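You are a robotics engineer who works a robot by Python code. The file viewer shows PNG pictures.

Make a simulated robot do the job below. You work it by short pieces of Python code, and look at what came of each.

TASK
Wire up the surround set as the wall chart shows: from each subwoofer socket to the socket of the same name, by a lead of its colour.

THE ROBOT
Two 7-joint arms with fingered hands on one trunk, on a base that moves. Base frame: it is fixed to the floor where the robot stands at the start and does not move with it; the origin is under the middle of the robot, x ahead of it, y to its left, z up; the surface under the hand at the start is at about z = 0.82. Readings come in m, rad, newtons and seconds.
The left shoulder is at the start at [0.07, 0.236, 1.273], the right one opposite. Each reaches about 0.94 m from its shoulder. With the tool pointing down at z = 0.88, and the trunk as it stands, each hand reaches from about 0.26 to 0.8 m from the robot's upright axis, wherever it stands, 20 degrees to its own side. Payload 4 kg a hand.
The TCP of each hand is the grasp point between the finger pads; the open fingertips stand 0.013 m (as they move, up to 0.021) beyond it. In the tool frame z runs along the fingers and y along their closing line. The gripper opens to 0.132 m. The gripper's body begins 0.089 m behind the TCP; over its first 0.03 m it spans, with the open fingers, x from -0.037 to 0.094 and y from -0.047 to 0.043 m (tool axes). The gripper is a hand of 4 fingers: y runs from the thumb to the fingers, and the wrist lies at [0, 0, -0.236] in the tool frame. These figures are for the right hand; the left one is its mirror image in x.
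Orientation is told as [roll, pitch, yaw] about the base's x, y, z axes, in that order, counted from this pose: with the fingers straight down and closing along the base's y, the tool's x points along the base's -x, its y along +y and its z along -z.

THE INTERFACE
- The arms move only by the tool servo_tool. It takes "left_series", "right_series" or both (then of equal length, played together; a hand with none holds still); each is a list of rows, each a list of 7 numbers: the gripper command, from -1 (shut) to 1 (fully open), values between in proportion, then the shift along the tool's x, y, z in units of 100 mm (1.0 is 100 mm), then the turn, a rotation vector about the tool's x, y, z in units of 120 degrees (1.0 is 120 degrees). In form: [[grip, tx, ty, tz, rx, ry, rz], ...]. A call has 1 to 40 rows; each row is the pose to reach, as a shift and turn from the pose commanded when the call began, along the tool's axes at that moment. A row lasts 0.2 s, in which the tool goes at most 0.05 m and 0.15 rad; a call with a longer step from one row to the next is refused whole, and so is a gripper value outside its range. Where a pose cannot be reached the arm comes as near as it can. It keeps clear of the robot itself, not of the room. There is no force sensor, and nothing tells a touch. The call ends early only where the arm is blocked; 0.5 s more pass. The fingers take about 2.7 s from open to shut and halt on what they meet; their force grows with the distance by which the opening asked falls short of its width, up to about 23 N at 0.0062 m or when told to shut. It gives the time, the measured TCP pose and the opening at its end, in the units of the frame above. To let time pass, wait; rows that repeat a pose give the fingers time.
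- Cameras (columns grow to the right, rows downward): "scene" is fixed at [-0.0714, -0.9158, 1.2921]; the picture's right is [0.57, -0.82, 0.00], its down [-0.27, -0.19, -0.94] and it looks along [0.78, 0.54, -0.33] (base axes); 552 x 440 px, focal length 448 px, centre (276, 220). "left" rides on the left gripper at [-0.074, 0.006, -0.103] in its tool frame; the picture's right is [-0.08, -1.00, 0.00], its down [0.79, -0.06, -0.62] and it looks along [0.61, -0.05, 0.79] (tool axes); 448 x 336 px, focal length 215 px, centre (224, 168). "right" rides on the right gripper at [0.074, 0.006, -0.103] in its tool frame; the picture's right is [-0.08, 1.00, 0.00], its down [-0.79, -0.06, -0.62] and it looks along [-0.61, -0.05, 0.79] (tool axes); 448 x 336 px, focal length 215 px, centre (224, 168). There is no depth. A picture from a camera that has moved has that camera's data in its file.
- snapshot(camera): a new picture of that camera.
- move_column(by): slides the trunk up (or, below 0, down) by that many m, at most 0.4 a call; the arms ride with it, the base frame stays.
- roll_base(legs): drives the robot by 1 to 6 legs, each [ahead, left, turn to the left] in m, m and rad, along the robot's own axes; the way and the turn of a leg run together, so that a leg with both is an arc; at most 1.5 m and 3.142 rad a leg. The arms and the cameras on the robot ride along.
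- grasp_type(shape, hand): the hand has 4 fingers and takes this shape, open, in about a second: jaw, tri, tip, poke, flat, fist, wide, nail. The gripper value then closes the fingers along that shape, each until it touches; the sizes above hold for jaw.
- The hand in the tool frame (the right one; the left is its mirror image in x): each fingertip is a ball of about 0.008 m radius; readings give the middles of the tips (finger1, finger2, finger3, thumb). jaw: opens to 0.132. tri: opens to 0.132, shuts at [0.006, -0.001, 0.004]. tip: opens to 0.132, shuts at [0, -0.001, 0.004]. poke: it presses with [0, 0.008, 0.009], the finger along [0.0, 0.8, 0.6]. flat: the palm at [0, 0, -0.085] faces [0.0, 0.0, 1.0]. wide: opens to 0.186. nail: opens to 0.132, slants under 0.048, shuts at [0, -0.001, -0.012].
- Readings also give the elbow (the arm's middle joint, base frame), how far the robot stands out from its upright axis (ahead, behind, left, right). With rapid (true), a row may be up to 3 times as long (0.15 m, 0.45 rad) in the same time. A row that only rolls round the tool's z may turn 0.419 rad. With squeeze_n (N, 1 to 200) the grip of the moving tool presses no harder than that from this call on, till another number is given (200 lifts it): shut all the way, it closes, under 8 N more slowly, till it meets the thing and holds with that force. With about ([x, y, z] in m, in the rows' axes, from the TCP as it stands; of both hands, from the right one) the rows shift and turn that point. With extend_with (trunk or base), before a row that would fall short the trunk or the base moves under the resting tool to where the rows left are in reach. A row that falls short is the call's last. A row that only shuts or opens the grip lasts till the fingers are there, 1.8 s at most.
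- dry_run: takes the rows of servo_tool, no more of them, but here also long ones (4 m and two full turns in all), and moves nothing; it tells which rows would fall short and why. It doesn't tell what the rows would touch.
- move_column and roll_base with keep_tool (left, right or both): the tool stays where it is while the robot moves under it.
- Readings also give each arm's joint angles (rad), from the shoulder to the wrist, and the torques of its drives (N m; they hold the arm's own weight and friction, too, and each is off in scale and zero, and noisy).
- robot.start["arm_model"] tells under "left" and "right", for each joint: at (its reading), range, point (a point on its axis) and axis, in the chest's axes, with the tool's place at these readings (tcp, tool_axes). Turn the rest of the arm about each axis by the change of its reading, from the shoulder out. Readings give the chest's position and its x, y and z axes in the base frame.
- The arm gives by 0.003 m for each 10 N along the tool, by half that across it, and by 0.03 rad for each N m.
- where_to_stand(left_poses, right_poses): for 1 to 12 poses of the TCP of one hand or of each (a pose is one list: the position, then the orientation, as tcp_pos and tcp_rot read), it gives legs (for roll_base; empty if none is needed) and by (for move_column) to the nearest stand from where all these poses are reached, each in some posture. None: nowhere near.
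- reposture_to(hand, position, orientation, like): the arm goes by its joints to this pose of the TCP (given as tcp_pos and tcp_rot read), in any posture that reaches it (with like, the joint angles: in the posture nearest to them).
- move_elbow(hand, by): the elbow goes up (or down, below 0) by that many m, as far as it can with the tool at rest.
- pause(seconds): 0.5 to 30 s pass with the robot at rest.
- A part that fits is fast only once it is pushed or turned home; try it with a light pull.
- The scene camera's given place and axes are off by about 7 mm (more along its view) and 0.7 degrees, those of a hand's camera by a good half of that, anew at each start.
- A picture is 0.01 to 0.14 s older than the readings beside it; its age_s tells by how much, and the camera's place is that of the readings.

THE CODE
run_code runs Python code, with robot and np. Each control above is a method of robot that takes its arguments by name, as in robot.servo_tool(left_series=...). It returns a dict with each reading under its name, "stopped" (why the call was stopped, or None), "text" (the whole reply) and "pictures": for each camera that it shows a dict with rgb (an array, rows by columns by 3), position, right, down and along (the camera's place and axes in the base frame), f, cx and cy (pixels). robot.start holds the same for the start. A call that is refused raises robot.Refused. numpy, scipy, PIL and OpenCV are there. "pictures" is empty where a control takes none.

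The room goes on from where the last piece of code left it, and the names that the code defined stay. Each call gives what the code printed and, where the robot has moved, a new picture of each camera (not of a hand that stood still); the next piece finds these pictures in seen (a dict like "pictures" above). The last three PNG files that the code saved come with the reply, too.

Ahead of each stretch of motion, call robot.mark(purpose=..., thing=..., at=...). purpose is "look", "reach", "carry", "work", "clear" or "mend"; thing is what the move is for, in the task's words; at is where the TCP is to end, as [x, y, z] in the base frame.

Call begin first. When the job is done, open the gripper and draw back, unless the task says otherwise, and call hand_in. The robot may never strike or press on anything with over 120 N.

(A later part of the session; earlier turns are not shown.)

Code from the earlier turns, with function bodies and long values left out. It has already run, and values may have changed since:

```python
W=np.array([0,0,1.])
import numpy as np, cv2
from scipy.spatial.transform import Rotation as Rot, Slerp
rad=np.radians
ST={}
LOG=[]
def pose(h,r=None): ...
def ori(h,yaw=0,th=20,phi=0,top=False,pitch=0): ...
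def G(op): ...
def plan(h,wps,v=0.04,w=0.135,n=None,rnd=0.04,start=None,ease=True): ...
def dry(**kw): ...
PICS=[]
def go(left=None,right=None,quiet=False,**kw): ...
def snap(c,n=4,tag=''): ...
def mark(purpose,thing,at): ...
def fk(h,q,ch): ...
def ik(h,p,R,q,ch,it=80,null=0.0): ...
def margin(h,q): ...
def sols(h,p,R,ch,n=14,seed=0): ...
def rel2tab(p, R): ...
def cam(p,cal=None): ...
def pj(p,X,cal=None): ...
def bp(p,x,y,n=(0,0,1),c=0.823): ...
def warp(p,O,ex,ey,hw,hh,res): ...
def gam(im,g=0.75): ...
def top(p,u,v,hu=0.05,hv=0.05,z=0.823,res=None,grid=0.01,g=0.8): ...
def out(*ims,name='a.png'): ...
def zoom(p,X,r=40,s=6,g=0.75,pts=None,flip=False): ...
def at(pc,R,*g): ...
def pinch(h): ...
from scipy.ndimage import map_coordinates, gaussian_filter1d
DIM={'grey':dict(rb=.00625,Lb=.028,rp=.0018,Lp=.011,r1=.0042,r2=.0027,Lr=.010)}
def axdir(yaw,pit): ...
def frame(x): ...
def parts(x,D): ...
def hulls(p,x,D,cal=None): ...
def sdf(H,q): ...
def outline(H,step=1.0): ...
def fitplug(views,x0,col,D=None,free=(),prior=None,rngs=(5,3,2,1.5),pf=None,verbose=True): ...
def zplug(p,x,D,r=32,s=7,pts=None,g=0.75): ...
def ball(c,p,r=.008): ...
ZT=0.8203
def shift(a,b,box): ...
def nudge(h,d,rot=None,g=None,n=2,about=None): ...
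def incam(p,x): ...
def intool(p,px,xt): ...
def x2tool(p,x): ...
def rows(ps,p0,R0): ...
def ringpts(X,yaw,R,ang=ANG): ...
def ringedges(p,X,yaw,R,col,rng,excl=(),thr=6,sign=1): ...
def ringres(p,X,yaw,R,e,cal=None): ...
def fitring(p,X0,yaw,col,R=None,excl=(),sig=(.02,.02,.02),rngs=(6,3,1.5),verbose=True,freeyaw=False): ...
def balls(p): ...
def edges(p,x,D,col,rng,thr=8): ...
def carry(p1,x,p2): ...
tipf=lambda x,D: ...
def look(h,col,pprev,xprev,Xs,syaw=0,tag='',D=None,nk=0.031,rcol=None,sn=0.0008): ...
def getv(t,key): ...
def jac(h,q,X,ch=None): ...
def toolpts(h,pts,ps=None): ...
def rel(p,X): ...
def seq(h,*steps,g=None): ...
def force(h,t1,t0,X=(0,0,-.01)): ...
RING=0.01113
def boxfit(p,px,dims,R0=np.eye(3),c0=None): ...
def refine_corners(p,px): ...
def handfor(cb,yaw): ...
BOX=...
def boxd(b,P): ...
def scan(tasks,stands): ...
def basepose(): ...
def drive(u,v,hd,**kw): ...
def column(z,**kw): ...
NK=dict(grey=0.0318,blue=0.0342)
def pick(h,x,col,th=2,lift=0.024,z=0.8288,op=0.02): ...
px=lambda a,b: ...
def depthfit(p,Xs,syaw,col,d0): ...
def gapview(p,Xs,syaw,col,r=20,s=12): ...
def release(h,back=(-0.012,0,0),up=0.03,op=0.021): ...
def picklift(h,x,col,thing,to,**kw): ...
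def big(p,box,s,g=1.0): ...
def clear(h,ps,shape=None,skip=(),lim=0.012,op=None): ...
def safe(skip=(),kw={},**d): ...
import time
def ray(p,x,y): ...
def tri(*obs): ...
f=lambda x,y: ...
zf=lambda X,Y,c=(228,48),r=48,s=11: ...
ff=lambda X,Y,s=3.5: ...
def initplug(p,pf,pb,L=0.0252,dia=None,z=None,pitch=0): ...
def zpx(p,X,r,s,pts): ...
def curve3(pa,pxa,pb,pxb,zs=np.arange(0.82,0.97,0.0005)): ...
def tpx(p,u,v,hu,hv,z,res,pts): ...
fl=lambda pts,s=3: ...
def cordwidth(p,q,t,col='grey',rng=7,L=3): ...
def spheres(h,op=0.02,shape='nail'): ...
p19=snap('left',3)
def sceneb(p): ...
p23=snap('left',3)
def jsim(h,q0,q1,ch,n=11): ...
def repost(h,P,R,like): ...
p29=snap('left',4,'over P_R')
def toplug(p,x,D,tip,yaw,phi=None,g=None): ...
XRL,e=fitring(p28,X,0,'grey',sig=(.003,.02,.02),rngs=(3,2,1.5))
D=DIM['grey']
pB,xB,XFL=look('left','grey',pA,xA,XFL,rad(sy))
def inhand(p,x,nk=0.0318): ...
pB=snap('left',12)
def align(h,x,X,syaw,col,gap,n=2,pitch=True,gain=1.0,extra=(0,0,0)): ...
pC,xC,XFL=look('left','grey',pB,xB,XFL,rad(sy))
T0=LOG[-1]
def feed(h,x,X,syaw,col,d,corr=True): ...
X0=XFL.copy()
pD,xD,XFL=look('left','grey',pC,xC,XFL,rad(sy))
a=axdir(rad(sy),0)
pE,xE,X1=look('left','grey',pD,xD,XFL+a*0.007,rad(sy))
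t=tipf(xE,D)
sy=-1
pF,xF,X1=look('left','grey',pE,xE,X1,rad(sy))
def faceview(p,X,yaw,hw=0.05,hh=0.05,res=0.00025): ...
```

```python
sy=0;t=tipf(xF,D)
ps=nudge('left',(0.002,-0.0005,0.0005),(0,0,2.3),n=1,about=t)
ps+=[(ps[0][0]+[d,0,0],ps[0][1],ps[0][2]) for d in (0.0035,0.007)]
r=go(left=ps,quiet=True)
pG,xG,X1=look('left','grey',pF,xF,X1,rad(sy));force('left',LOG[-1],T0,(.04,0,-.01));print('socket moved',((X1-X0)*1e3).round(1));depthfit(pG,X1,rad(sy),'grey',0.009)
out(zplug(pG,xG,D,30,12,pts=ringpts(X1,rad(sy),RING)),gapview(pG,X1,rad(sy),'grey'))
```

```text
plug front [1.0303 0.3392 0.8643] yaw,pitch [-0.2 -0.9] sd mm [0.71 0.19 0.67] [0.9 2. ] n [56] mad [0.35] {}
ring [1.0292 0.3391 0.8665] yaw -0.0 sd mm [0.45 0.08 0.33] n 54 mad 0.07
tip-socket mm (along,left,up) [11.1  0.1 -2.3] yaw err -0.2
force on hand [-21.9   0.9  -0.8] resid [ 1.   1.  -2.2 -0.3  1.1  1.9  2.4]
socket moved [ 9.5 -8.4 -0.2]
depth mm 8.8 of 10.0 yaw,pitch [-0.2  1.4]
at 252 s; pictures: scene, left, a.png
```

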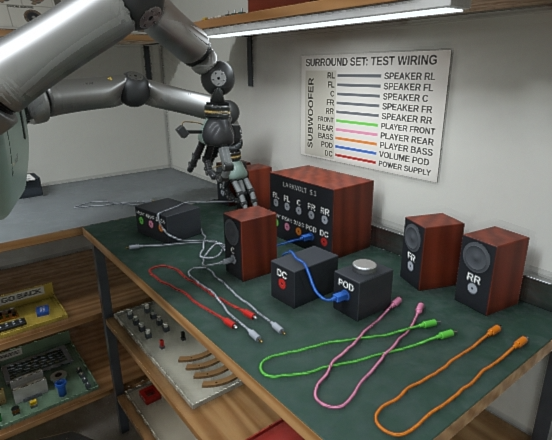

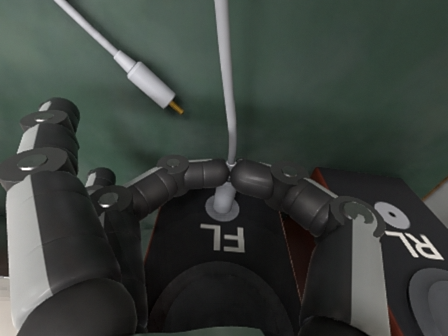

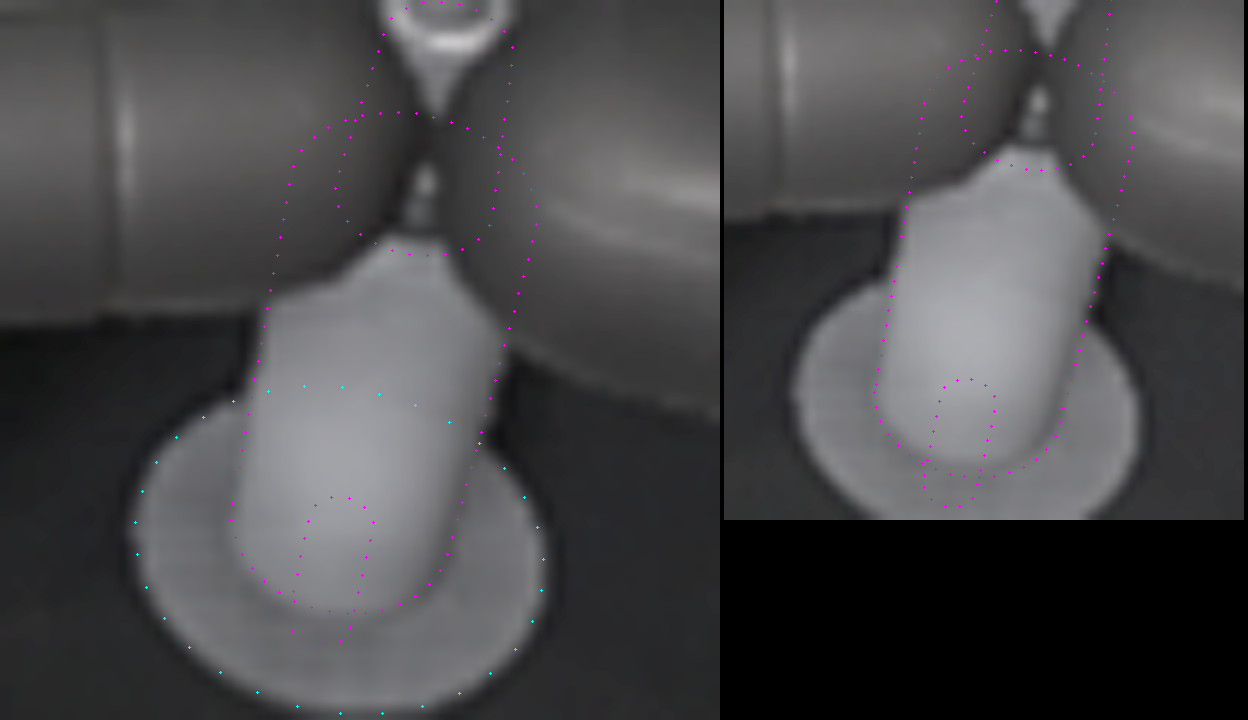

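```python
print([(p['id'],p['cam'][0],p['tag'],p['t'],p['pose'][0].round(3).tolist() if 'pose' in p else '') for p in PICS[:40] if p['cam']=='left'])
```

```text
[(2, 'l', 'start', 0.0, [0.516, 0.234, 1.274]), (3, 'l', 'over g2', 11.7, [0.608, 0.146, 1.06]), (5, 'l', 'pre g2', 13.5, [0.634, 0.133, 0.866]), (6, 'l', 'at g2', 14.7, [0.637, 0.133, 0.835]), (8, 'l', 'at g2 b', 15.2, [0.637, 0.133, 0.835]), (9, 'l', 'g2 closed', 16.1, [0.639, 0.131, 0.835]), (10, 'l', 'g2 lifted', 17.7, [0.638, 0.132, 0.865]), (11, 'l', 'nail', 19.9, [0.638, 0.131, 0.857]), (12, 'l', 'nail', 19.9, [0.638, 0.131, 0.857]), (14, 'l', 'nail rest', 21.4, [0.638, 0.131, 0.857]), (15, 'l', 'nail at', 23.1, [0.647, 0.131, 0.817]), (16, 'l', 'nail closed', 25.2, [0.649, 0.131, 0.818]), (17, 'l', 'nail lifted', 26.3, [0.646, 0.13, 0.842]), (19, 'l', 'before C', 32.2, [0.672, -0.105, 0.855]), (21, 'l', 'near C', 33.7, [0.701, -0.1, 0.856]), (22, 'l', '', 34.6, [0.705, -0.102, 0.856]), (25, 'l', '', 36.2, [0.703, -0.102, 0.857]), (26, 'l', '', 37.3, [0.706, -0.103, 0.855]), (27, 'l', '', 38.2, [0.715, -0.103, 0.858]), (31, 'l', '', 44.7, [0.719, -0.103, 0.856]), (32, 'l', '', 45.4, [0.719, -0.102, 0.859]), (34, 'l', '', 46.5, [0.724, -0.103, 0.861]), (35, 'l', '', 46.9, [0.724, -0.103, 0.859]), (36, 'l', '', 47.4, [0.724, -0.102, 0.859]), (37, 'l', '', 47.8, [0.724, -0.103, 0.86]), (38, 'l', 'C done', 50.6, [0.685, -0.072, 0.902]), (39, 'l', 'heap', 54.3, [0.783, 0.187, 1.08])]
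at 252 s; pictures: none, as the robot has not moved
```

```python
def ringat(p,guess,yaw,col='grey'):
    X,e=fitring(p,guess,yaw,col,excl=hulls(p,np.r_[guess,yaw,0,0][:6 if 'hw' in DIM[col] else 5],DIM[col])+balls(p),rngs=(5,3,2,1.5),sig=(.004,.004,.004),verbose=False);return X
ims=[]
for i in (32,34,35,37):
    p=PICS[i];P,R=p['pose'];g=P+R@np.array([0.0335,-0.0038,-0.007]);X=ringat(p,g,0);X=ringat(p,X,0);print(i,X.round(4),(R.T@(X-P)*1e3).round(1));depthfit(p,X,0,'grey',0.009);ims.append(gapview(p,X,0,'grey',18,11))
pG=snap('left',10);P,R=pG['pose'];print((R.T@(X1-P)*1e3).round(1))
out(*ims[1:],gapview(pG,X1,0,'grey',18,11))
```

```text
32 [ 0.7567 -0.0963  0.8656] [38.5 -0.4 -4.2]
depth mm 5.2 of 10.0 yaw,pitch [-0.9  1.6]
34 [ 0.7567 -0.0962  0.8653] [33.2 -2.7 -3.7]
depth mm 10.0 of 10.0 yaw,pitch [-1.7 -0.6]
35 [ 0.7567 -0.0946  0.8652] [33.3 -2.3 -5.9]
depth mm 9.8 of 10.0 yaw,pitch [-1.4  0.9]
37 [ 0.7566 -0.0963  0.8645] [33.6 -1.8 -3.8]
depth mm 10.1 of 10.0 yaw,pitch [-1.4  0.4]
[33.3 -1.3 -8.7]
at 252 s; pictures: a.png
```

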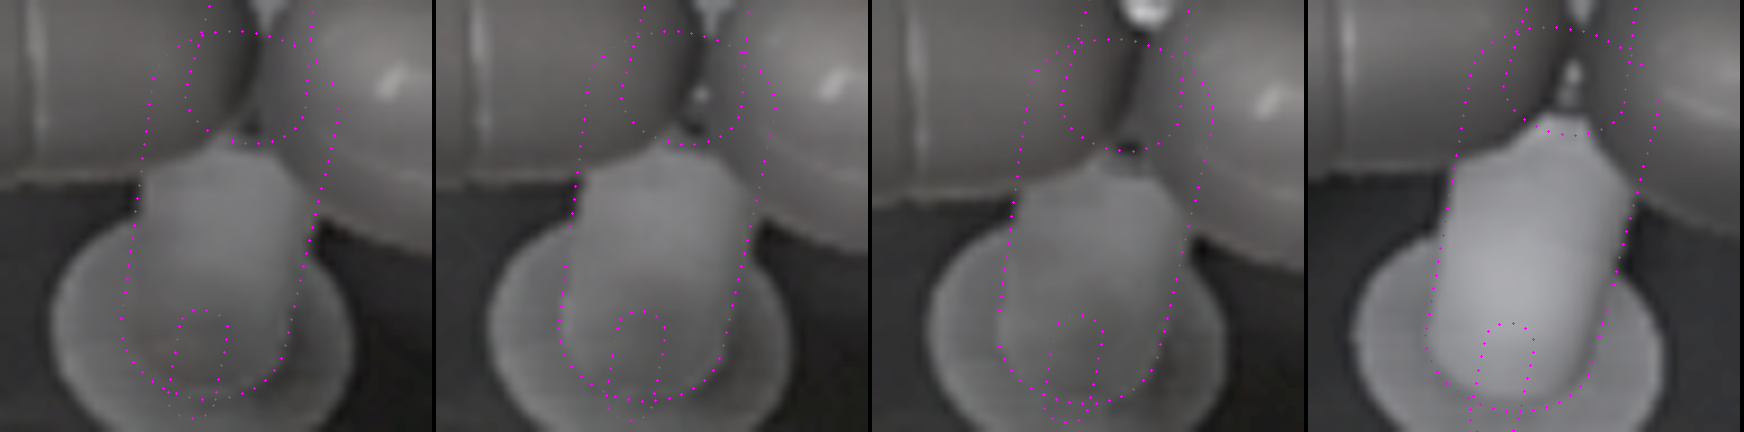

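```python
r=go(left=seq('left',(0.001,0,0.0015),(0.0015,0,0.003)),quiet=True);time.sleep(.4)
pH=snap('left',8);X1=ringat(pH,X1,0);P,R=pH['pose'];print(X1,(R.T@(X1-P)*1e3).round(1));force('left',LOG[-1],T0,(.04,0,-.01));depthfit(pH,X1,0,'grey',0.009)
out(gapview(pH,X1,0,'grey',18,11),gapview(pG,ringat(pG,X1,0),0,'grey',18,11))
```

```text
[1.0293 0.3394 0.8674] [33.1 -1.1 -7.6]
force on hand [-25.8  -0.4  -3. ] resid [ 1.2  0.1 -3.7 -1.2  1.1  2.4  1.2]
depth mm 9.1 of 10.0 yaw,pitch [0.1 1.8]
at 252 s; pictures: scene, a.png
```

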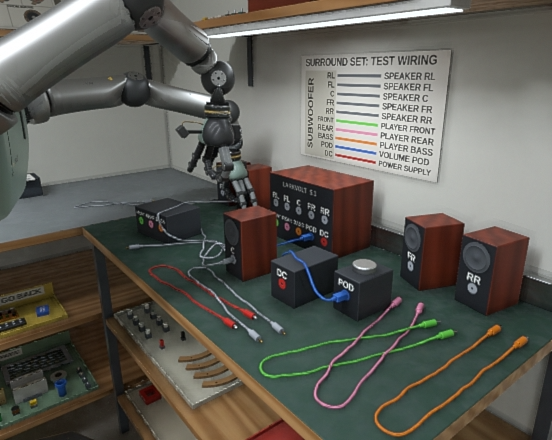

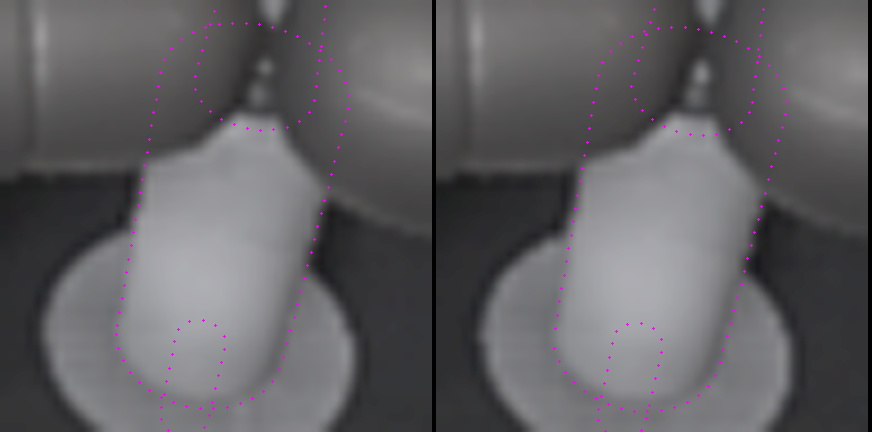

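```python
mark('work','grey lead plug in speaker FL, light pull',(0.995,0.339,0.858))
r=go(left=seq('left',(-0.006,0,0),(-0.0125,0,0)),quiet=True);time.sleep(.4)
pI=snap('left',8);X1=ringat(pI,X1,0);P,R=pI['pose'];print(X1,(R.T@(X1-P)*1e3).round(1));force('left',LOG[-1],T0,(.04,0,-.01));depthfit(pI,X1,0,'grey',0.009)
out(gapview(pI,X1,0,'grey',18,11))
```

```text
[1.0256 0.3391 0.8663] [31.9 -0.5 -5. ]
force on hand [ 3.4 -0.3 -3.8] resid [ 0.7 -0.9 -2.3 -0.9  0.4  1.1  0.5]
depth mm 4.8 of 10.0 yaw,pitch [-2.3 -0.4]
at 253 s; pictures: scene, left, a.png
```

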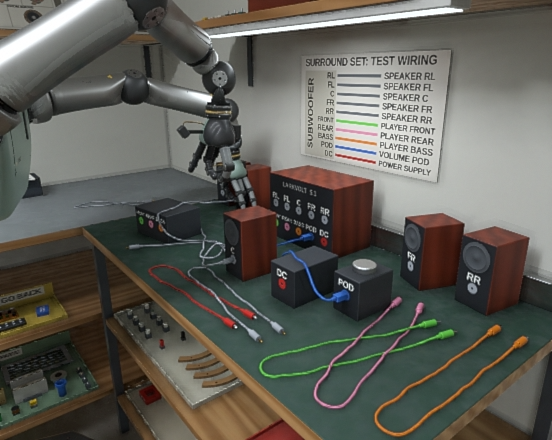

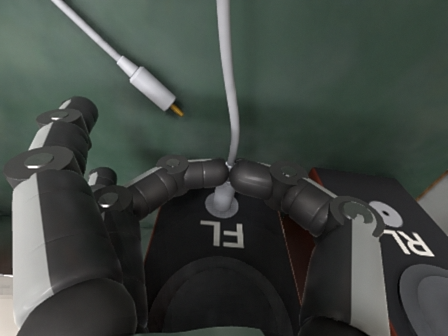

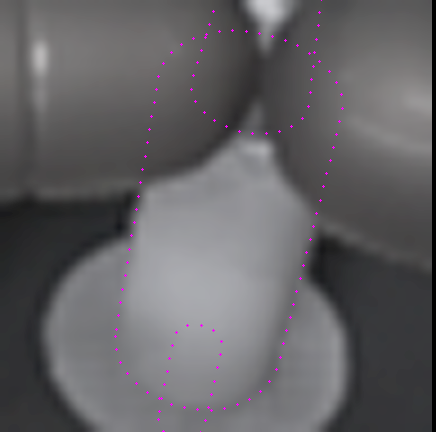

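```python
BOX['FL']=(1.076,0.339,0.097,0.076,0.15,0)
mark('clear','grey lead plug in speaker FL',(0.97,0.35,0.90))
r=go(left=release('left')[:1],quiet=True);time.sleep(.4);pJ=snap('left',6,'FL done');X1=ringat(pJ,X1,0)
mark('reach','grey lead plug for speaker RL',(0.868,0.489,0.817))
Rl=ori('left',-33,2);p0=pinch('left')
ps=plan('left',[at(p0+[-0.008,0,0.03],pose('left')[1]),at((0.91,0.44,0.93),ori('left',-20,2)),at((0.866,0.490,0.865),Rl)],v=0.034,rnd=0.025)
r=safe(left=ps,skip=('FL',),kw=dict(quiet=True));time.sleep(.4);p31=snap('left',4,'over g4up')
x,_=fitplug([p31],np.r_[0.895,0.472,0.8268,rad(-33),0],'grey',prior=[.02,.02,.0005,.3,.002],rngs=(8,5,3,2,1.5))
out(gapview(pJ,X1,0,'grey',22,11),zplug(p31,x,D,45,7))
```

```text
left 9 rows; near: 
plug front [0.8938 0.472  0.8271] yaw,pitch [-31.6   0. ] sd mm [0.4  0.23 0.45] [0.3 0.1] n [91] mad [0.15] {}
at 256 s; pictures: scene, left, a.png
```

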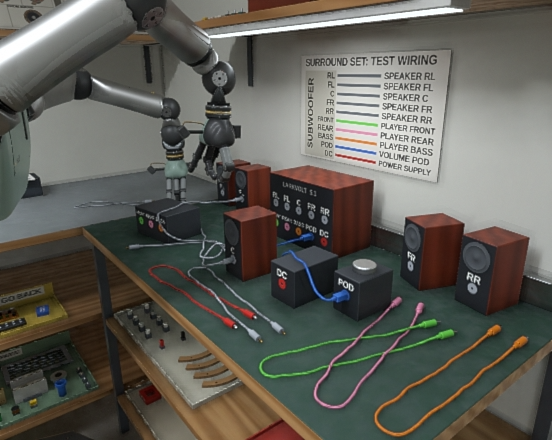

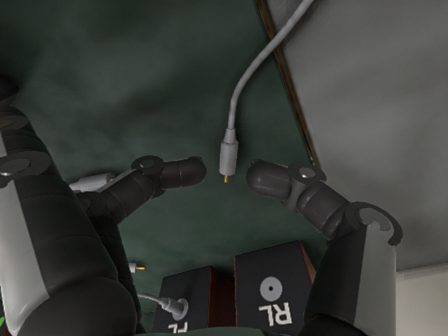

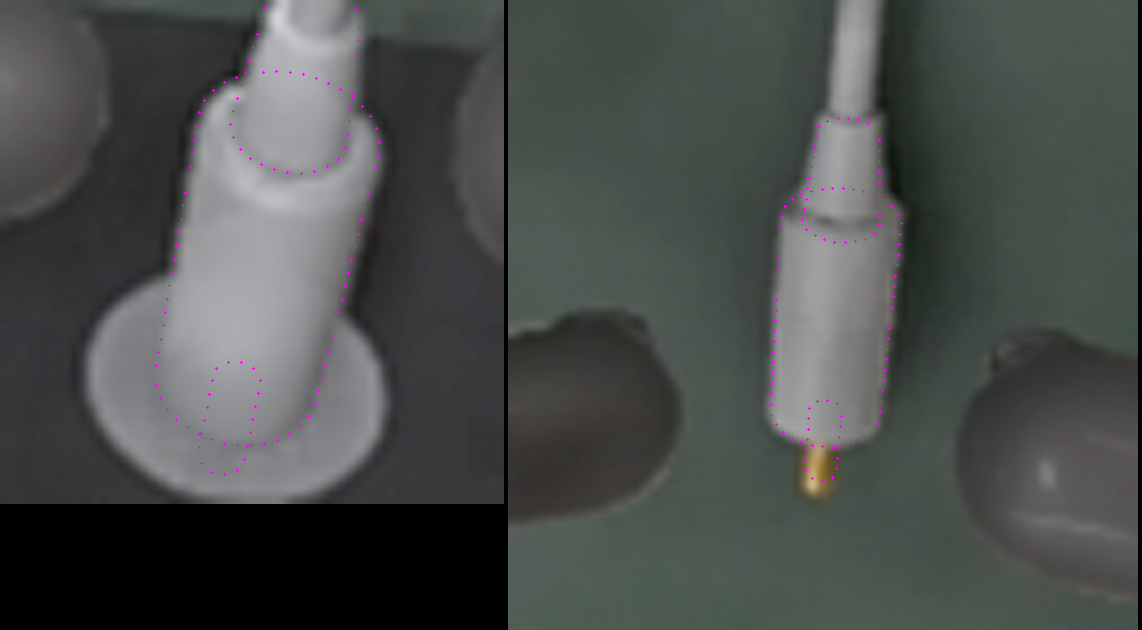

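```python
XRL,e=fitring(p31,XRL,rad(-2),'grey',sig=(.003,.01,.01),rngs=(5,3,2,1.5))
pA,xA=picklift('left',x,'grey','grey lead plug to speaker RL',(0.988,0.452,0.853))
print(inhand(pA,xA))
out(zplug(pA,xA,D,32,7),top(p31,1.02,0.42,0.06,0.12,z=ZT,res=0.0003,grid=0.02))
```

```text
ring [1.0193 0.4536 0.8676] yaw -2.0 sd mm [0.91 0.29 0.36] n 72 mad 0.07
left 1 rows; near: bench-spare -2mm@0, bench-tip -0mm@0
closed 0.0118 [[-0.0233, 0.1031, -0.0116], [-0.0004, 0.0123, -0.0111], [0.0227, 0.1032, -0.0113], [-0.0004, -0.0153, -0.013]] [0.8662 0.4895 0.8295]
plug front [0.8928 0.4709 0.8274] yaw,pitch [-33.5   0. ] sd mm [0.48 0.28 0.39] [0.3 0.6] n [96] mad [0.16] {}
plug front [0.8938 0.472  0.8508] yaw,pitch [-36.7   0. ] sd mm [1.38 1.28 1.5 ] [3.8 2.9] n [5] mad [0.63] {}
open 0.0001 in-hand shift mm [0.4 0.5 0.1]
(array([  1.2,  -4.9, -10.3]), array([5.2, 2.1]))
at 260 s; pictures: scene, left, a.png
```

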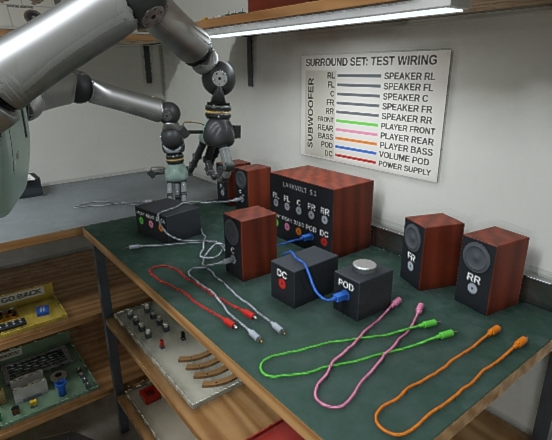

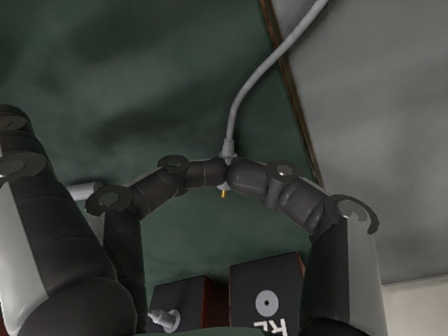

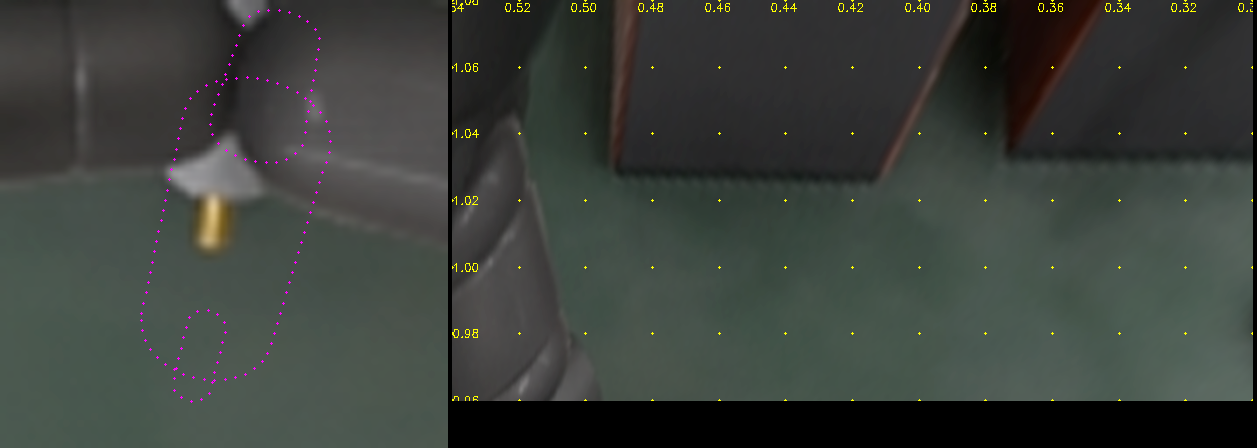

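```python
def pick(h,x,col,th=2,z=0.8288,op=0.018,phi=0,via=0.014,sq=6,shut=0.0055):
    a=axdir(x[3],0);gp=np.array(x[:3])-a*NK[col];gp[2]=z;Rg=ori(h,np.degrees(x[3]),th,phi)
    ps=plan(h,[at(gp+[0,0,via],Rg,G(op)),at(gp,Rg,G(op))],v=0.012,rnd=0.006)
    ps=[(p,R,G(op)) for p,R,g in ps]
    if not clear(h,ps,lim=0.006) or not dry(**{h:ps}).startswith('every row'): raise RuntimeError('NOT MOVED '+dry(**{h:ps})[:200])
    ps+=[(ps[-1][0],Rg,-1.0)]
    go(**{h:ps},squeeze_n=sq,quiet=True)
    for k in range(4):
        time.sleep(.35);pa=snap(h,2,'closed');print('closed',ST[h+'_opening'],end=' ')
        if ST[h+'_opening']<shut: break
        go(**{h:[pose(h)+(-1.0,)]},quiet=True)
    print(ST[h+'_fingertips'],pinch(h))
    if ST[h+'_opening']>=shut+0.004: raise RuntimeError('not shut on the neck')
    return pa
mark('mend','grey lead plug for speaker RL',(0.867,0.489,0.817))
r=go(left=[pose('left')+(G(0.018),)],quiet=True);time.sleep(.3);p31=snap('left',4)
x,_=fitplug([p31],x,'grey',prior=[.02,.02,.0005,.3,.002],rngs=(5,3,2,1.5))
pA,xA=picklift('left',x,'grey','grey lead plug to speaker RL',(0.988,0.452,0.853),via=0.01)
print(inhand(pA,xA))
```

```text
plug front [0.8954 0.4728 0.8276] yaw,pitch [-31.   0.] sd mm [0.43 0.25 0.43] [0.3 0.1] n [95] mad [0.15] {}
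left 4 rows; near: bench-spare -2mm@3, bench-tip -0mm@3
closed 0.0077 closed 0.0053 [[-0.0231, 0.0988, -0.009], [-0.0008, 0.0079, -0.0122], [0.0231, 0.097, -0.0079], [0.0008, -0.0133, -0.0126]] [0.87   0.4894 0.8304]
plug front [0.8995 0.4701 0.8279] yaw,pitch [-32.7   0. ] sd mm [0.57 0.32 0.43] [0.5 0.6] n [67] mad [0.13] {}
plug front [0.899  0.4718 0.8519] yaw,pitch [-30.9   1.1] sd mm [0.81 0.43 0.69] [0.5 2.5] n [66] mad [0.17] {}
open 0.001 in-hand shift mm [0.5 0.6 1.4]
(array([  2.7,  -2.7, -11.2]), array([-0.1,  0.8]))
at 264 s; pictures: scene, a.png
```

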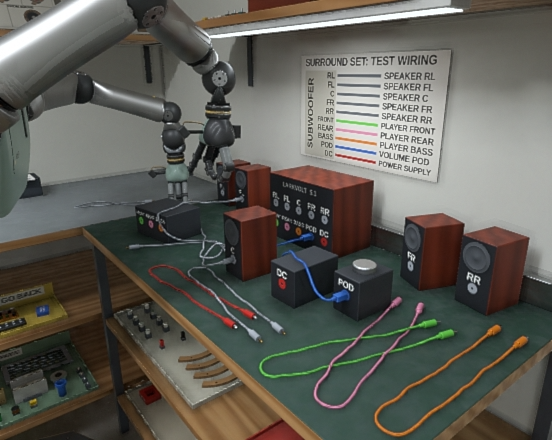

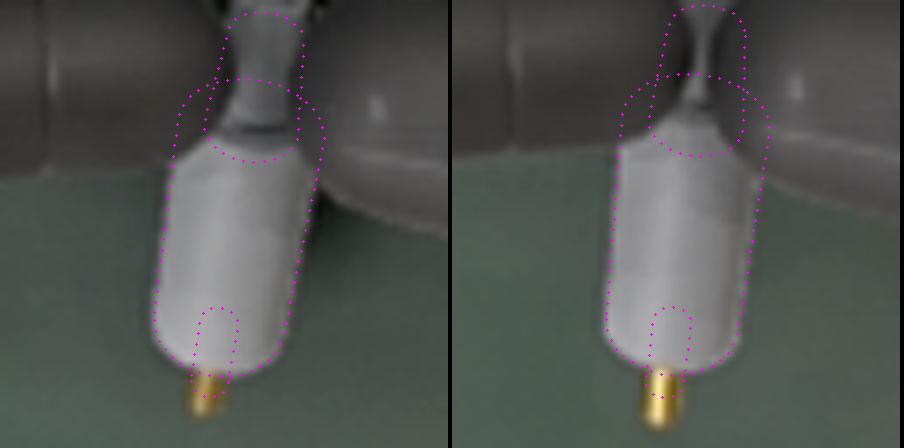

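```python
PINW=dict(grey=(1,0.3,-1.3))
def pinedge(p,x,D,col,rng=5):
    "where the pin ends along its own line in the picture"
    a,l,w=frame(x);c=np.array(x[:3]);q0=pj(p,c+a*0.004);q1=pj(p,c+a*D['Lq']);t=(q1-q0)/np.linalg.norm(q1-q0);n=np.array([t[1],-t[0]])
    I=p['rgb'].astype(float)@np.array(PINW[col]);e=pintip(p,x,D);ts=np.arange(-rng-2,rng+2.01,.2)
    pr=np.mean([map_coordinates(I,[(e+ts[:,None]*t+k*n)[:,1],(e+ts[:,None]*t+k*n)[:,0]],order=1) for k in(-1,0,1)],0);g=-gaussian_filter1d(pr,3,order=1,mode='nearest')*5
    j=g[10:-10].argmax()+10;wv=np.clip(g[j-8:j+9]-0.5*g[j],0,None);return e+t*(wv@ts[j-8:j+9])/wv.sum(),t,g[j]
def pintip(p,x,D):
    a,l,w=frame(x);c=np.array(x[:3])+a*(D['Lq']-D['rp']);o,M=cam(p);d=(c-o)/np.linalg.norm(c-o);u=a-d*(a@d);u/=np.linalg.norm(u);return pj(p,c+u*D['rp'])
D['Lq']=0.012
for p,xg in ((p31,x),(p29,np.r_[0.9343,0.1236,0.8267,rad(-71.1),0]),(PICS[15],None)):
    if xg is None: continue
    e,t,g=pinedge(p,xg,D,'grey');d=(e-pintip(p,xg,D))@t;k=(pintip(p,xg,dict(D,Lq=.013))-pintip(p,xg,D))@t;print('pin length mm %.2f'%(12+d/k),'edge',round(g,1))
```

```text
pin length mm 12.86 edge 30.6
pin length mm 10.69 edge 30.7
at 264 s; pictures: none, as the robot has not moved
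```

```python
def init2(p,f,b,z=0.8268):
    F=bp(p,*f,c=z);Bk=bp(p,*b,c=z);d=F-Bk;return np.r_[F,np.arctan2(d[1],d[0]),0]
ims=[]
S=[(p19,init2(p19,(164,117),(151,85))),(p23,init2(p23,(263,145),(263,112))),(p29,np.r_[0.9343,0.1236,0.8267,rad(-71.1),0]),(p31,x),(pC,init2(pC,(158,139),(124,118))),(pG,init2(pG,(170,100),(134,70)))]
for p,x0 in S:
    xg,_=fitplug([p],x0,'grey',prior=[.02,.02,.0005,.3,.002],rngs=(5,3,2,1.5),verbose=False)
    e,t,g=pinedge(p,xg,D,'grey');d=(e-pintip(p,xg,D))@t;k=(pintip(p,xg,dict(D,Lq=.013))-pintip(p,xg,D))@t;print(xg.round(3),'pin length mm %.2f'%(12+d/k),'edge',round(g,1),'px/mm %.2f'%k)
    ims.append(zplug(p,xg,D,36,4))
out(*ims)
```

```text
[0.95  0.282 0.826 1.333 0.   ] pin length mm 10.82 edge 25.1 px/mm 1.16
[ 0.873  0.411  0.827  1.355 -0.   ] pin length mm 10.98 edge 20.9 px/mm 1.01
[ 0.934  0.123  0.827 -1.242 -0.   ] pin length mm 10.68 edge 30.7 px/mm 0.83
[ 0.895  0.473  0.828 -0.54   0.   ] pin length mm 12.84 edge 30.6 px/mm 0.90
[0.98  0.299 0.826 0.879 0.   ] pin length mm 10.96 edge 28.6 px/mm 1.37
[0.98  0.298 0.826 0.879 0.   ] pin length mm 10.87 edge 29.8 px/mm 1.56
at 264 s; pictures: a.png
```

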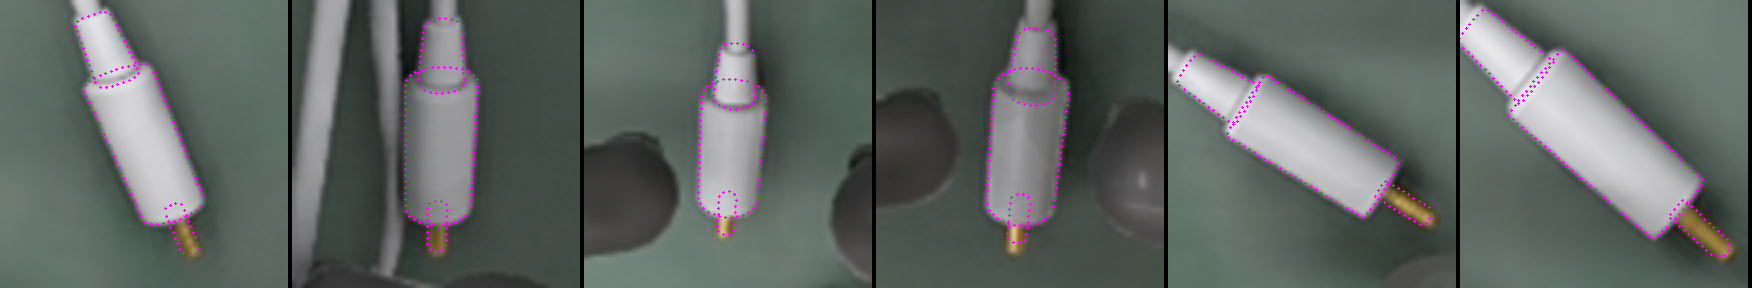

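```python
DIM['grey']['Lq']=0.01085
def fitpin(p,x0,col,prior,pf=None,rngs=(3,2,1.5),sp=0.12,verbose=True):
    D=DIM[col];x=np.array(x0,float)
    e,t,g=pinedge(p,x,D,col,rng=7)
    for k in range(2):
        f=(lambda z:np.r_[(e-pintip(p,z,D))@t/sp,pf(z) if pf else []]) if g>8 else pf
        x,_=fitplug([p],x if k else x0,col,prior=prior,pf=f,rngs=rngs if k==0 else (1.5,),verbose=verbose and k==1)
        e,t,g=pinedge(p,x,D,col,rng=3)
    return x
pA=snap('left',8)
xA=fitpin(pA,xA,'grey',[.005,.005,.005,.1,.3]);print(inhand(pA,xA))
xt=fitpin(PICS[-1] if False else pB,xB,'grey',[.005,.005,.005,.1,.3]);print('FL plug',inhand(pB,xt),((tipf(xt,D)-[1.0201,0.3462,0.8653])*1e3).round(1))
out(zplug(pA,xA,D,32,10),zplug(pB,xt,D,32,10))
```

```text
plug front [0.8971 0.4728 0.8543] yaw,pitch [-31.7  13.2] sd mm [0.96 0.49 0.75] [0.6 0.9] n [67] mad [0.12] {}
(array([ 1.3, -3. , -7. ]), array([  0.7, -11.3]))
plug front [1.0012 0.3457 0.8689] yaw,pitch [-5.2  1.9] sd mm [1.3  0.12 0.96] [0.8 1. ] n [52] mad [0.09] {}
FL plug (array([ 2. , -3.7, -6.9]), array([ 1. , -0.2])) [-9.  -1.4  4. ]
at 264 s; pictures: a.png
```

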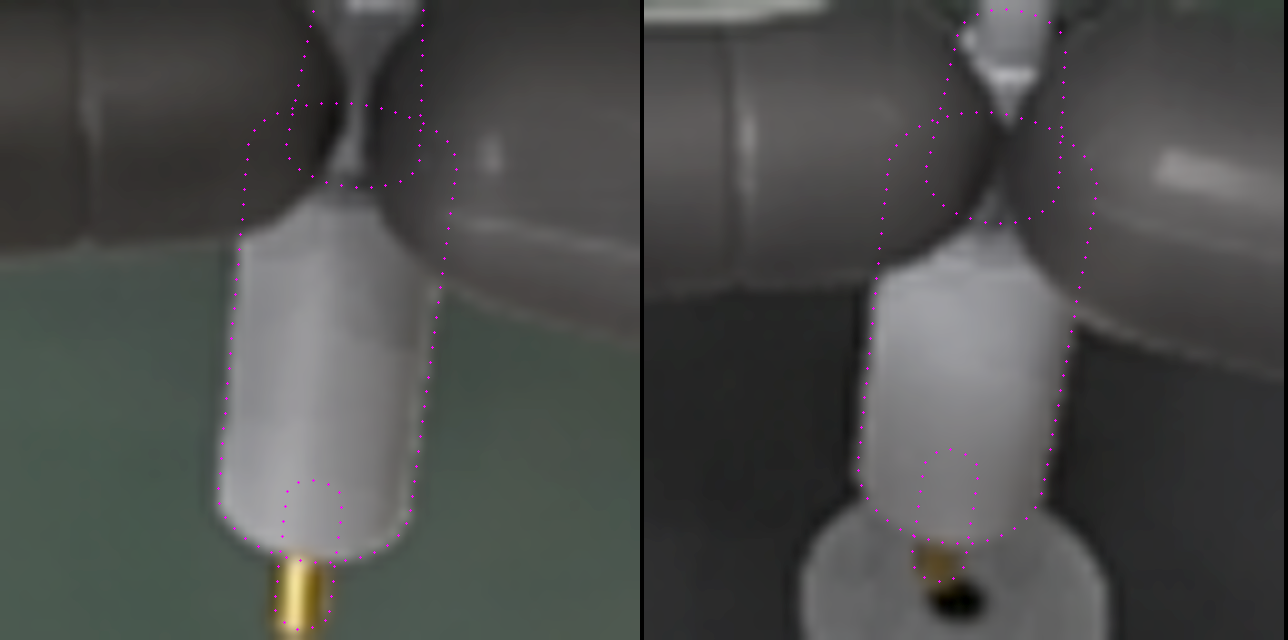

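```python
def inpose(p,x,D):
    "tip and axis of the held plug in the tool frame"
    P,R=p['pose'];return R.T@(tipf(x,D)-P),R.T@axdir(*x[3:5])
def tipat(p,x,D,tip,R,*g): return (np.array(tip,float)-R@inpose(p,x,D)[0],R)+g
def look(h,col,pprev,xprev,Xs,syaw=0,tag='',nk=0.0318,sn=0.001,pin=True,n=6,sig=(.002,.002,.002)):
    D=DIM[col];time.sleep(.4);p=snap(h,n,tag)
    xc=carry(pprev,xprev,p);neck=xc[:3]-axdir(*xc[3:5])*nk;pf=lambda x:(x[:3]-axdir(*x[3:5])*nk-neck)/sn;pr=[.006,.006,.006,.15,.15,.1][:len(xc)]
    x=fitpin(p,xc,col,pr,pf=pf,rngs=(5,3,2,1.5)) if pin and 'Lq' in D else fitplug([p],xc,col,D,prior=pr,pf=pf,rngs=(4,2,1.5))[0]
    X,e=fitring(p,Xs,syaw,col,excl=hulls(p,x,D)+balls(p),rngs=(6,4,2,1.5),sig=sig)
    Q=Rot.from_euler('z',syaw).as_matrix();print('tip-socket mm (along,left,up)',((tipf(x,D)-X)@Q*1e3).round(1),'yaw err %.1f'%np.degrees(x[3]-syaw),'in hand',*inhand(p,x,nk))
    return p,x,X
sy=-1.5;a=axdir(rad(sy),0);Rl=ori('left',sy,1,12)
ps=plan('left',[tipat(pA,xA,D,XRL-a*0.04+[0,0,.004],Rl),tipat(pA,xA,D,XRL-a*0.010,Rl)],v=0.028)
r=safe(left=ps,kw=dict(squeeze_n=12,quiet=True))
pB,xB,XRL=look('left','grey',pA,xA,XRL,rad(sy))
out(zplug(pB,xB,D,40,9,pts=ringpts(XRL,rad(sy),RING)),faceview(pB,XRL+[0,0,.02],rad(sy)))
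```

```text
left 7 rows; near: RL-housing 2mm@6, bench-spare 10mm@0
plug front [1.0005 0.451  0.8659] yaw,pitch [ 0.3 10.8] sd mm [0.69 0.13 0.48] [0.6 0.9] n [68] mad [0.14] {}
ring [1.0199 0.4535 0.866 ] yaw -1.5 sd mm [0.46 0.06 0.3 ] n 62 mad 0.05
tip-socket mm (along,left,up) [-9.6 -2.7  1.8] yaw err 1.8 in hand [ 1.4 -3.1 -6.5] [ 0.5 -9.7]
at 266 s; pictures: scene, left, a.png
```

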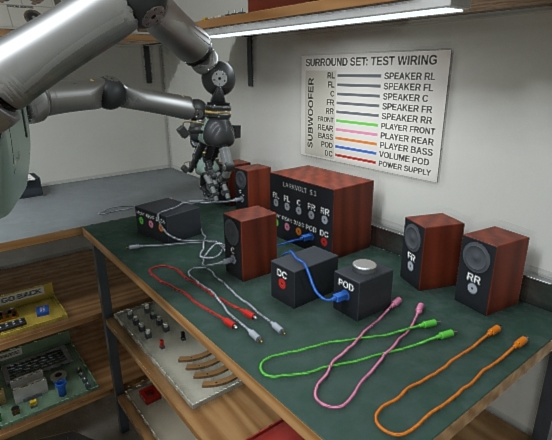

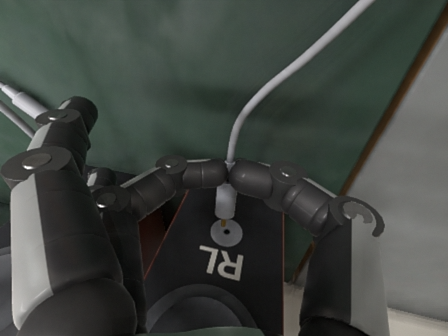

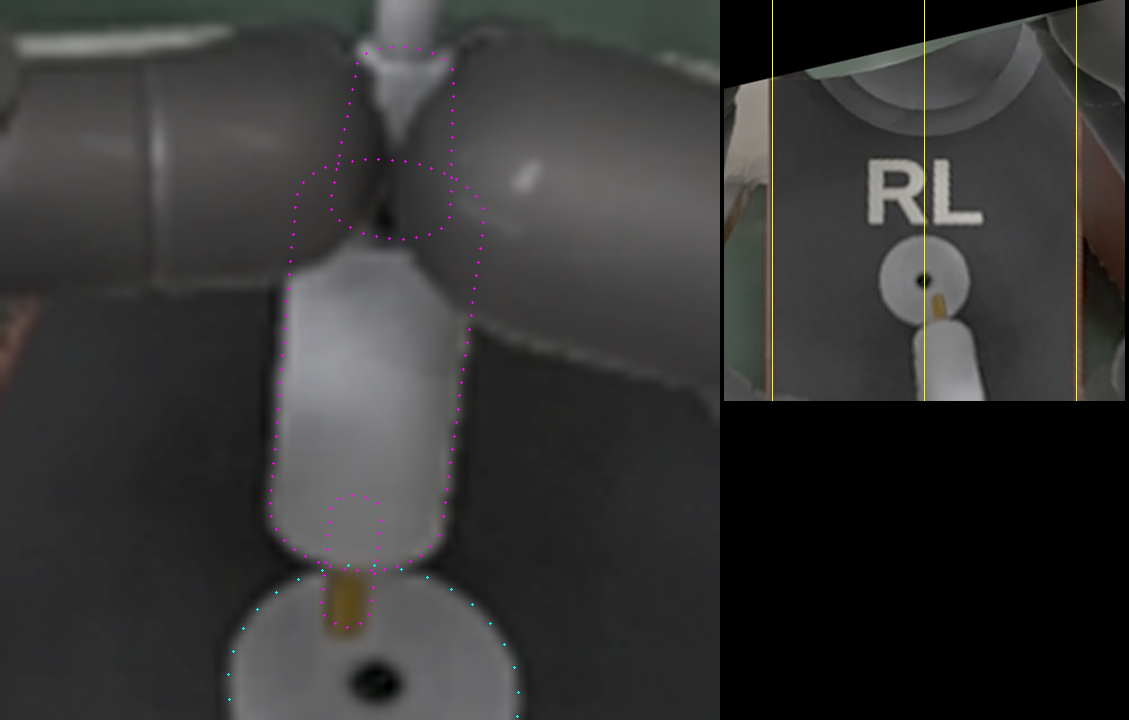

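```python
mark('work','grey lead plug into speaker RL',(0.995,0.452,0.856))
r=go(left=nudge('left',XRL-a*0.0035-tipf(xB,D)+[0,0,-0.0004]),quiet=True)
pC,xC,XRL=look('left','grey',pB,xB,XRL,rad(sy));T0=LOG[-1]
out(zplug(pC,xC,D,40,9,pts=ringpts(XRL,rad(sy),RING)))
```

```text
plug front [1.0055 0.4537 0.8639] yaw,pitch [ 0.8 13.5] sd mm [0.63 0.1  0.45] [0.5 0.8] n [66] mad [0.09] {}
ring [1.0194 0.4537 0.8655] yaw -1.5 sd mm [0.47 0.07 0.3 ] n 56 mad 0.07
tip-socket mm (along,left,up) [-4.2 -0.   0.7] yaw err 2.3 in hand [-0.7 -2.5 -6.4] [  0.7 -12.5]
at 267 s; pictures: scene, left, a.png
```

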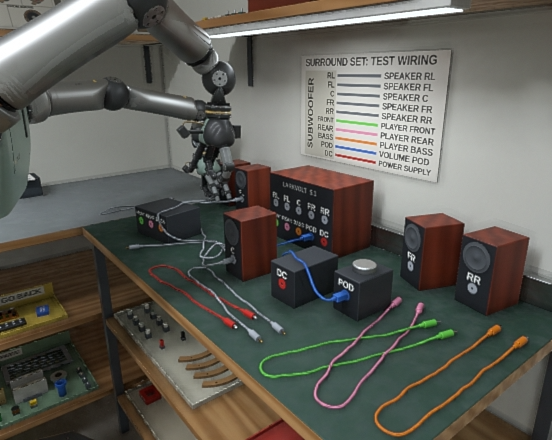

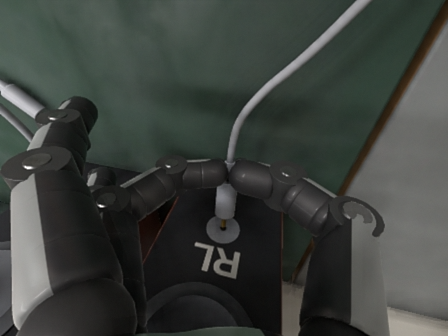

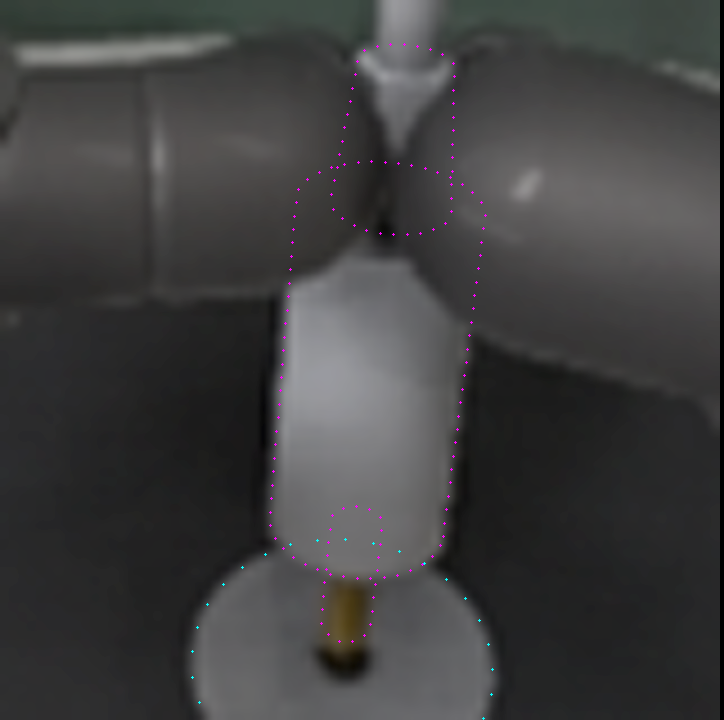

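```python
zt=pose('left')[1][:,2];e=np.array([0,0,-0.0005])
r=go(left=seq('left',e+a*0.003,e+a*0.0072,e+a*0.0082-zt*0.0035,e+a*0.0092-zt*0.007),quiet=True)
time.sleep(.4);pD=snap('left',8);xc=carry(pC,xC,pD);X0=XRL.copy();X1=ringat(pD,XRL,rad(sy))
nk=xc[:3]-axdir(*xc[3:5])*0.0318;d=X1+a*0.003-nk;d/=np.linalg.norm(d)
xD,_=fitplug([pD],np.r_[nk+d*0.0318,np.arctan2(d[1],d[0]),np.arcsin(d[2])],'grey',prior=[.006,.006,.006,.15,.15],pf=lambda x:(x[:3]-axdir(*x[3:5])*0.0318-nk)/0.001,rngs=(4,2,1.5))
print(((tipf(xD,D)-X1)*1e3).round(1),inhand(pD,xD),'socket moved',((X1-X0)*1e3).round(1));force('left',LOG[-1],T0,(.04,0,-.01))
out(zplug(pD,xD,D,40,9,pts=ringpts(X1,rad(sy),RING)))
```

```text
plug front [1.0148 0.4576 0.8659] yaw,pitch [-0.1  8.9] sd mm [0.85 0.18 0.86] [0.8 2.6] n [49] mad [0.11] {}
[0.5 0.1 1.4] (array([ 1.6, -2.9, -7. ]), array([ 0.6, -8.1])) socket moved [4.8 3.8 0.5]
force on hand [-2.9 -0.3 -3.2] resid [ 0.8 -2.8 -3.6 -2.2  0.   0.8 -1.1]
at 268 s; pictures: scene, left, a.png
```

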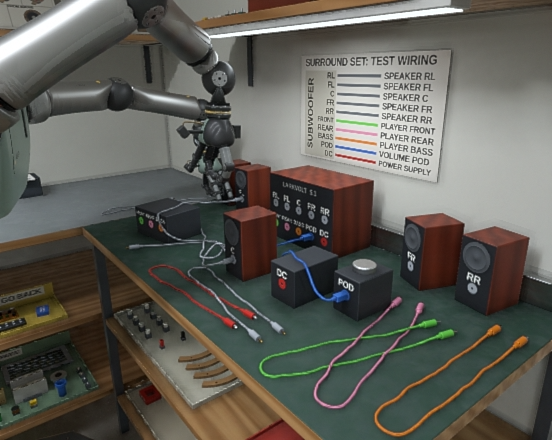

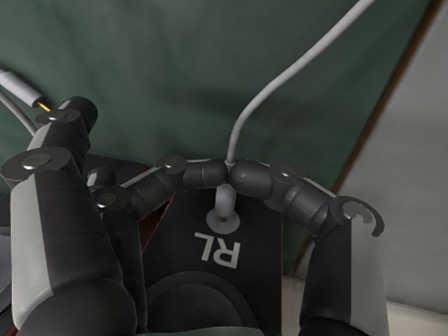

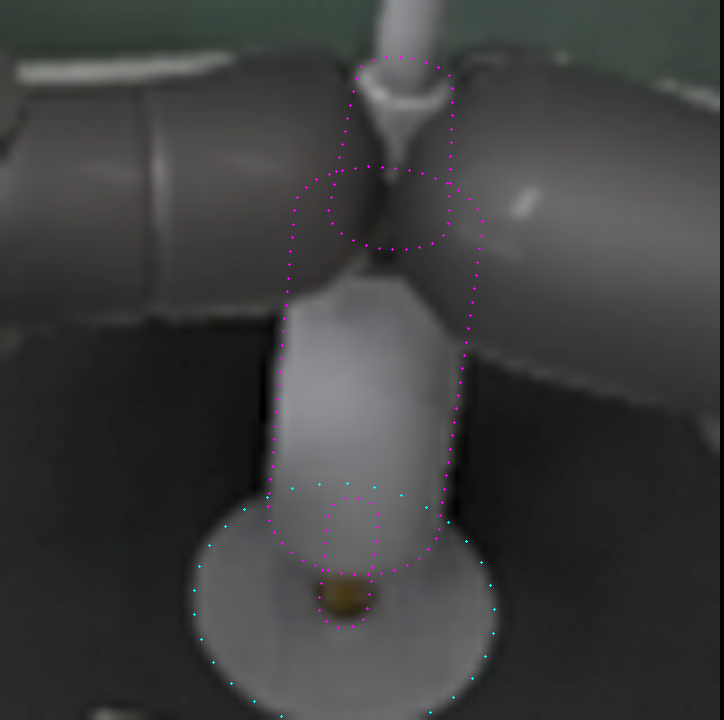

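```python
sy=-3;a=axdir(rad(sy),0)
r=go(left=seq('left',a*0.0005,a*0.001+[0,0,0.002],a*0.002+[0,0,0.0045],a*0.002+[0,0,0.0045]),quiet=True,squeeze_n=4)
def lookin(h,col,pprev,xprev,Xs,syaw,d0,nk=0.0318):
    "plug with its pin in the hole: tip held on the socket's axis"
    D=DIM[col];time.sleep(.4);p=snap(h,8);xc=carry(pprev,xprev,p);X=ringat(p,Xs,syaw,col);X=ringat(p,X,syaw,col);a=axdir(syaw,0);l=np.array([-a[1],a[0],0])
    n=xc[:3]-axdir(*xc[3:5])*nk;d=X+a*d0-n;d/=np.linalg.norm(d)
    def pf(x):
        ax=axdir(*x[3:5]);m=x[:3]+ax*((X-x[:3])@a)/(ax@a)-X
        return np.r_[(x[:3]-ax*nk-n)/0.0012,m@l/.0004,m[2]/.0004]
    x,_=fitplug([p],np.r_[n+d*nk,np.arctan2(d[1],d[0]),np.arcsin(d[2]),xc[5:]],col,prior=[.006,.006,.006,.15,.15,.1][:len(xc)],pf=pf,rngs=(4,2,1.5),verbose=False)
    print('depth %.1f'%((tipf(x,D)-X)@a*1e3),'yaw err %.1f pitch %.1f'%tuple(np.degrees([x[3]-syaw,x[4]])),'in hand',*inhand(p,x,nk),'socket',X.round(4),'moved',((X-Xs)*1e3).round(1),'open',ST[h+'_opening'])
    force(h,LOG[-1],T0,(.04 if h=='left' else -.04,0,-.01));return p,x,X
pE,xE,X1=lookin('left','grey',pD,xD,X1,rad(sy),0.003)
out(zplug(pE,xE,D,40,9,pts=ringpts(X1,rad(sy),RING)),faceview(pE,X1+[0,0,.02],rad(sy)))
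```

```text
depth 3.2 yaw err 3.1 pitch -0.4 in hand [ 1.2 -1.9 -6.5] [-1.7  0.9] socket [1.0239 0.4561 0.865 ] moved [-0.3 -1.5 -1. ] open 0.0
force on hand [-4.5 -0.  -2.6] resid [ 0.4 -1.7 -1.6 -1.  -0.1  0.2 -0.3]
at 270 s; pictures: scene, left, a.png
```

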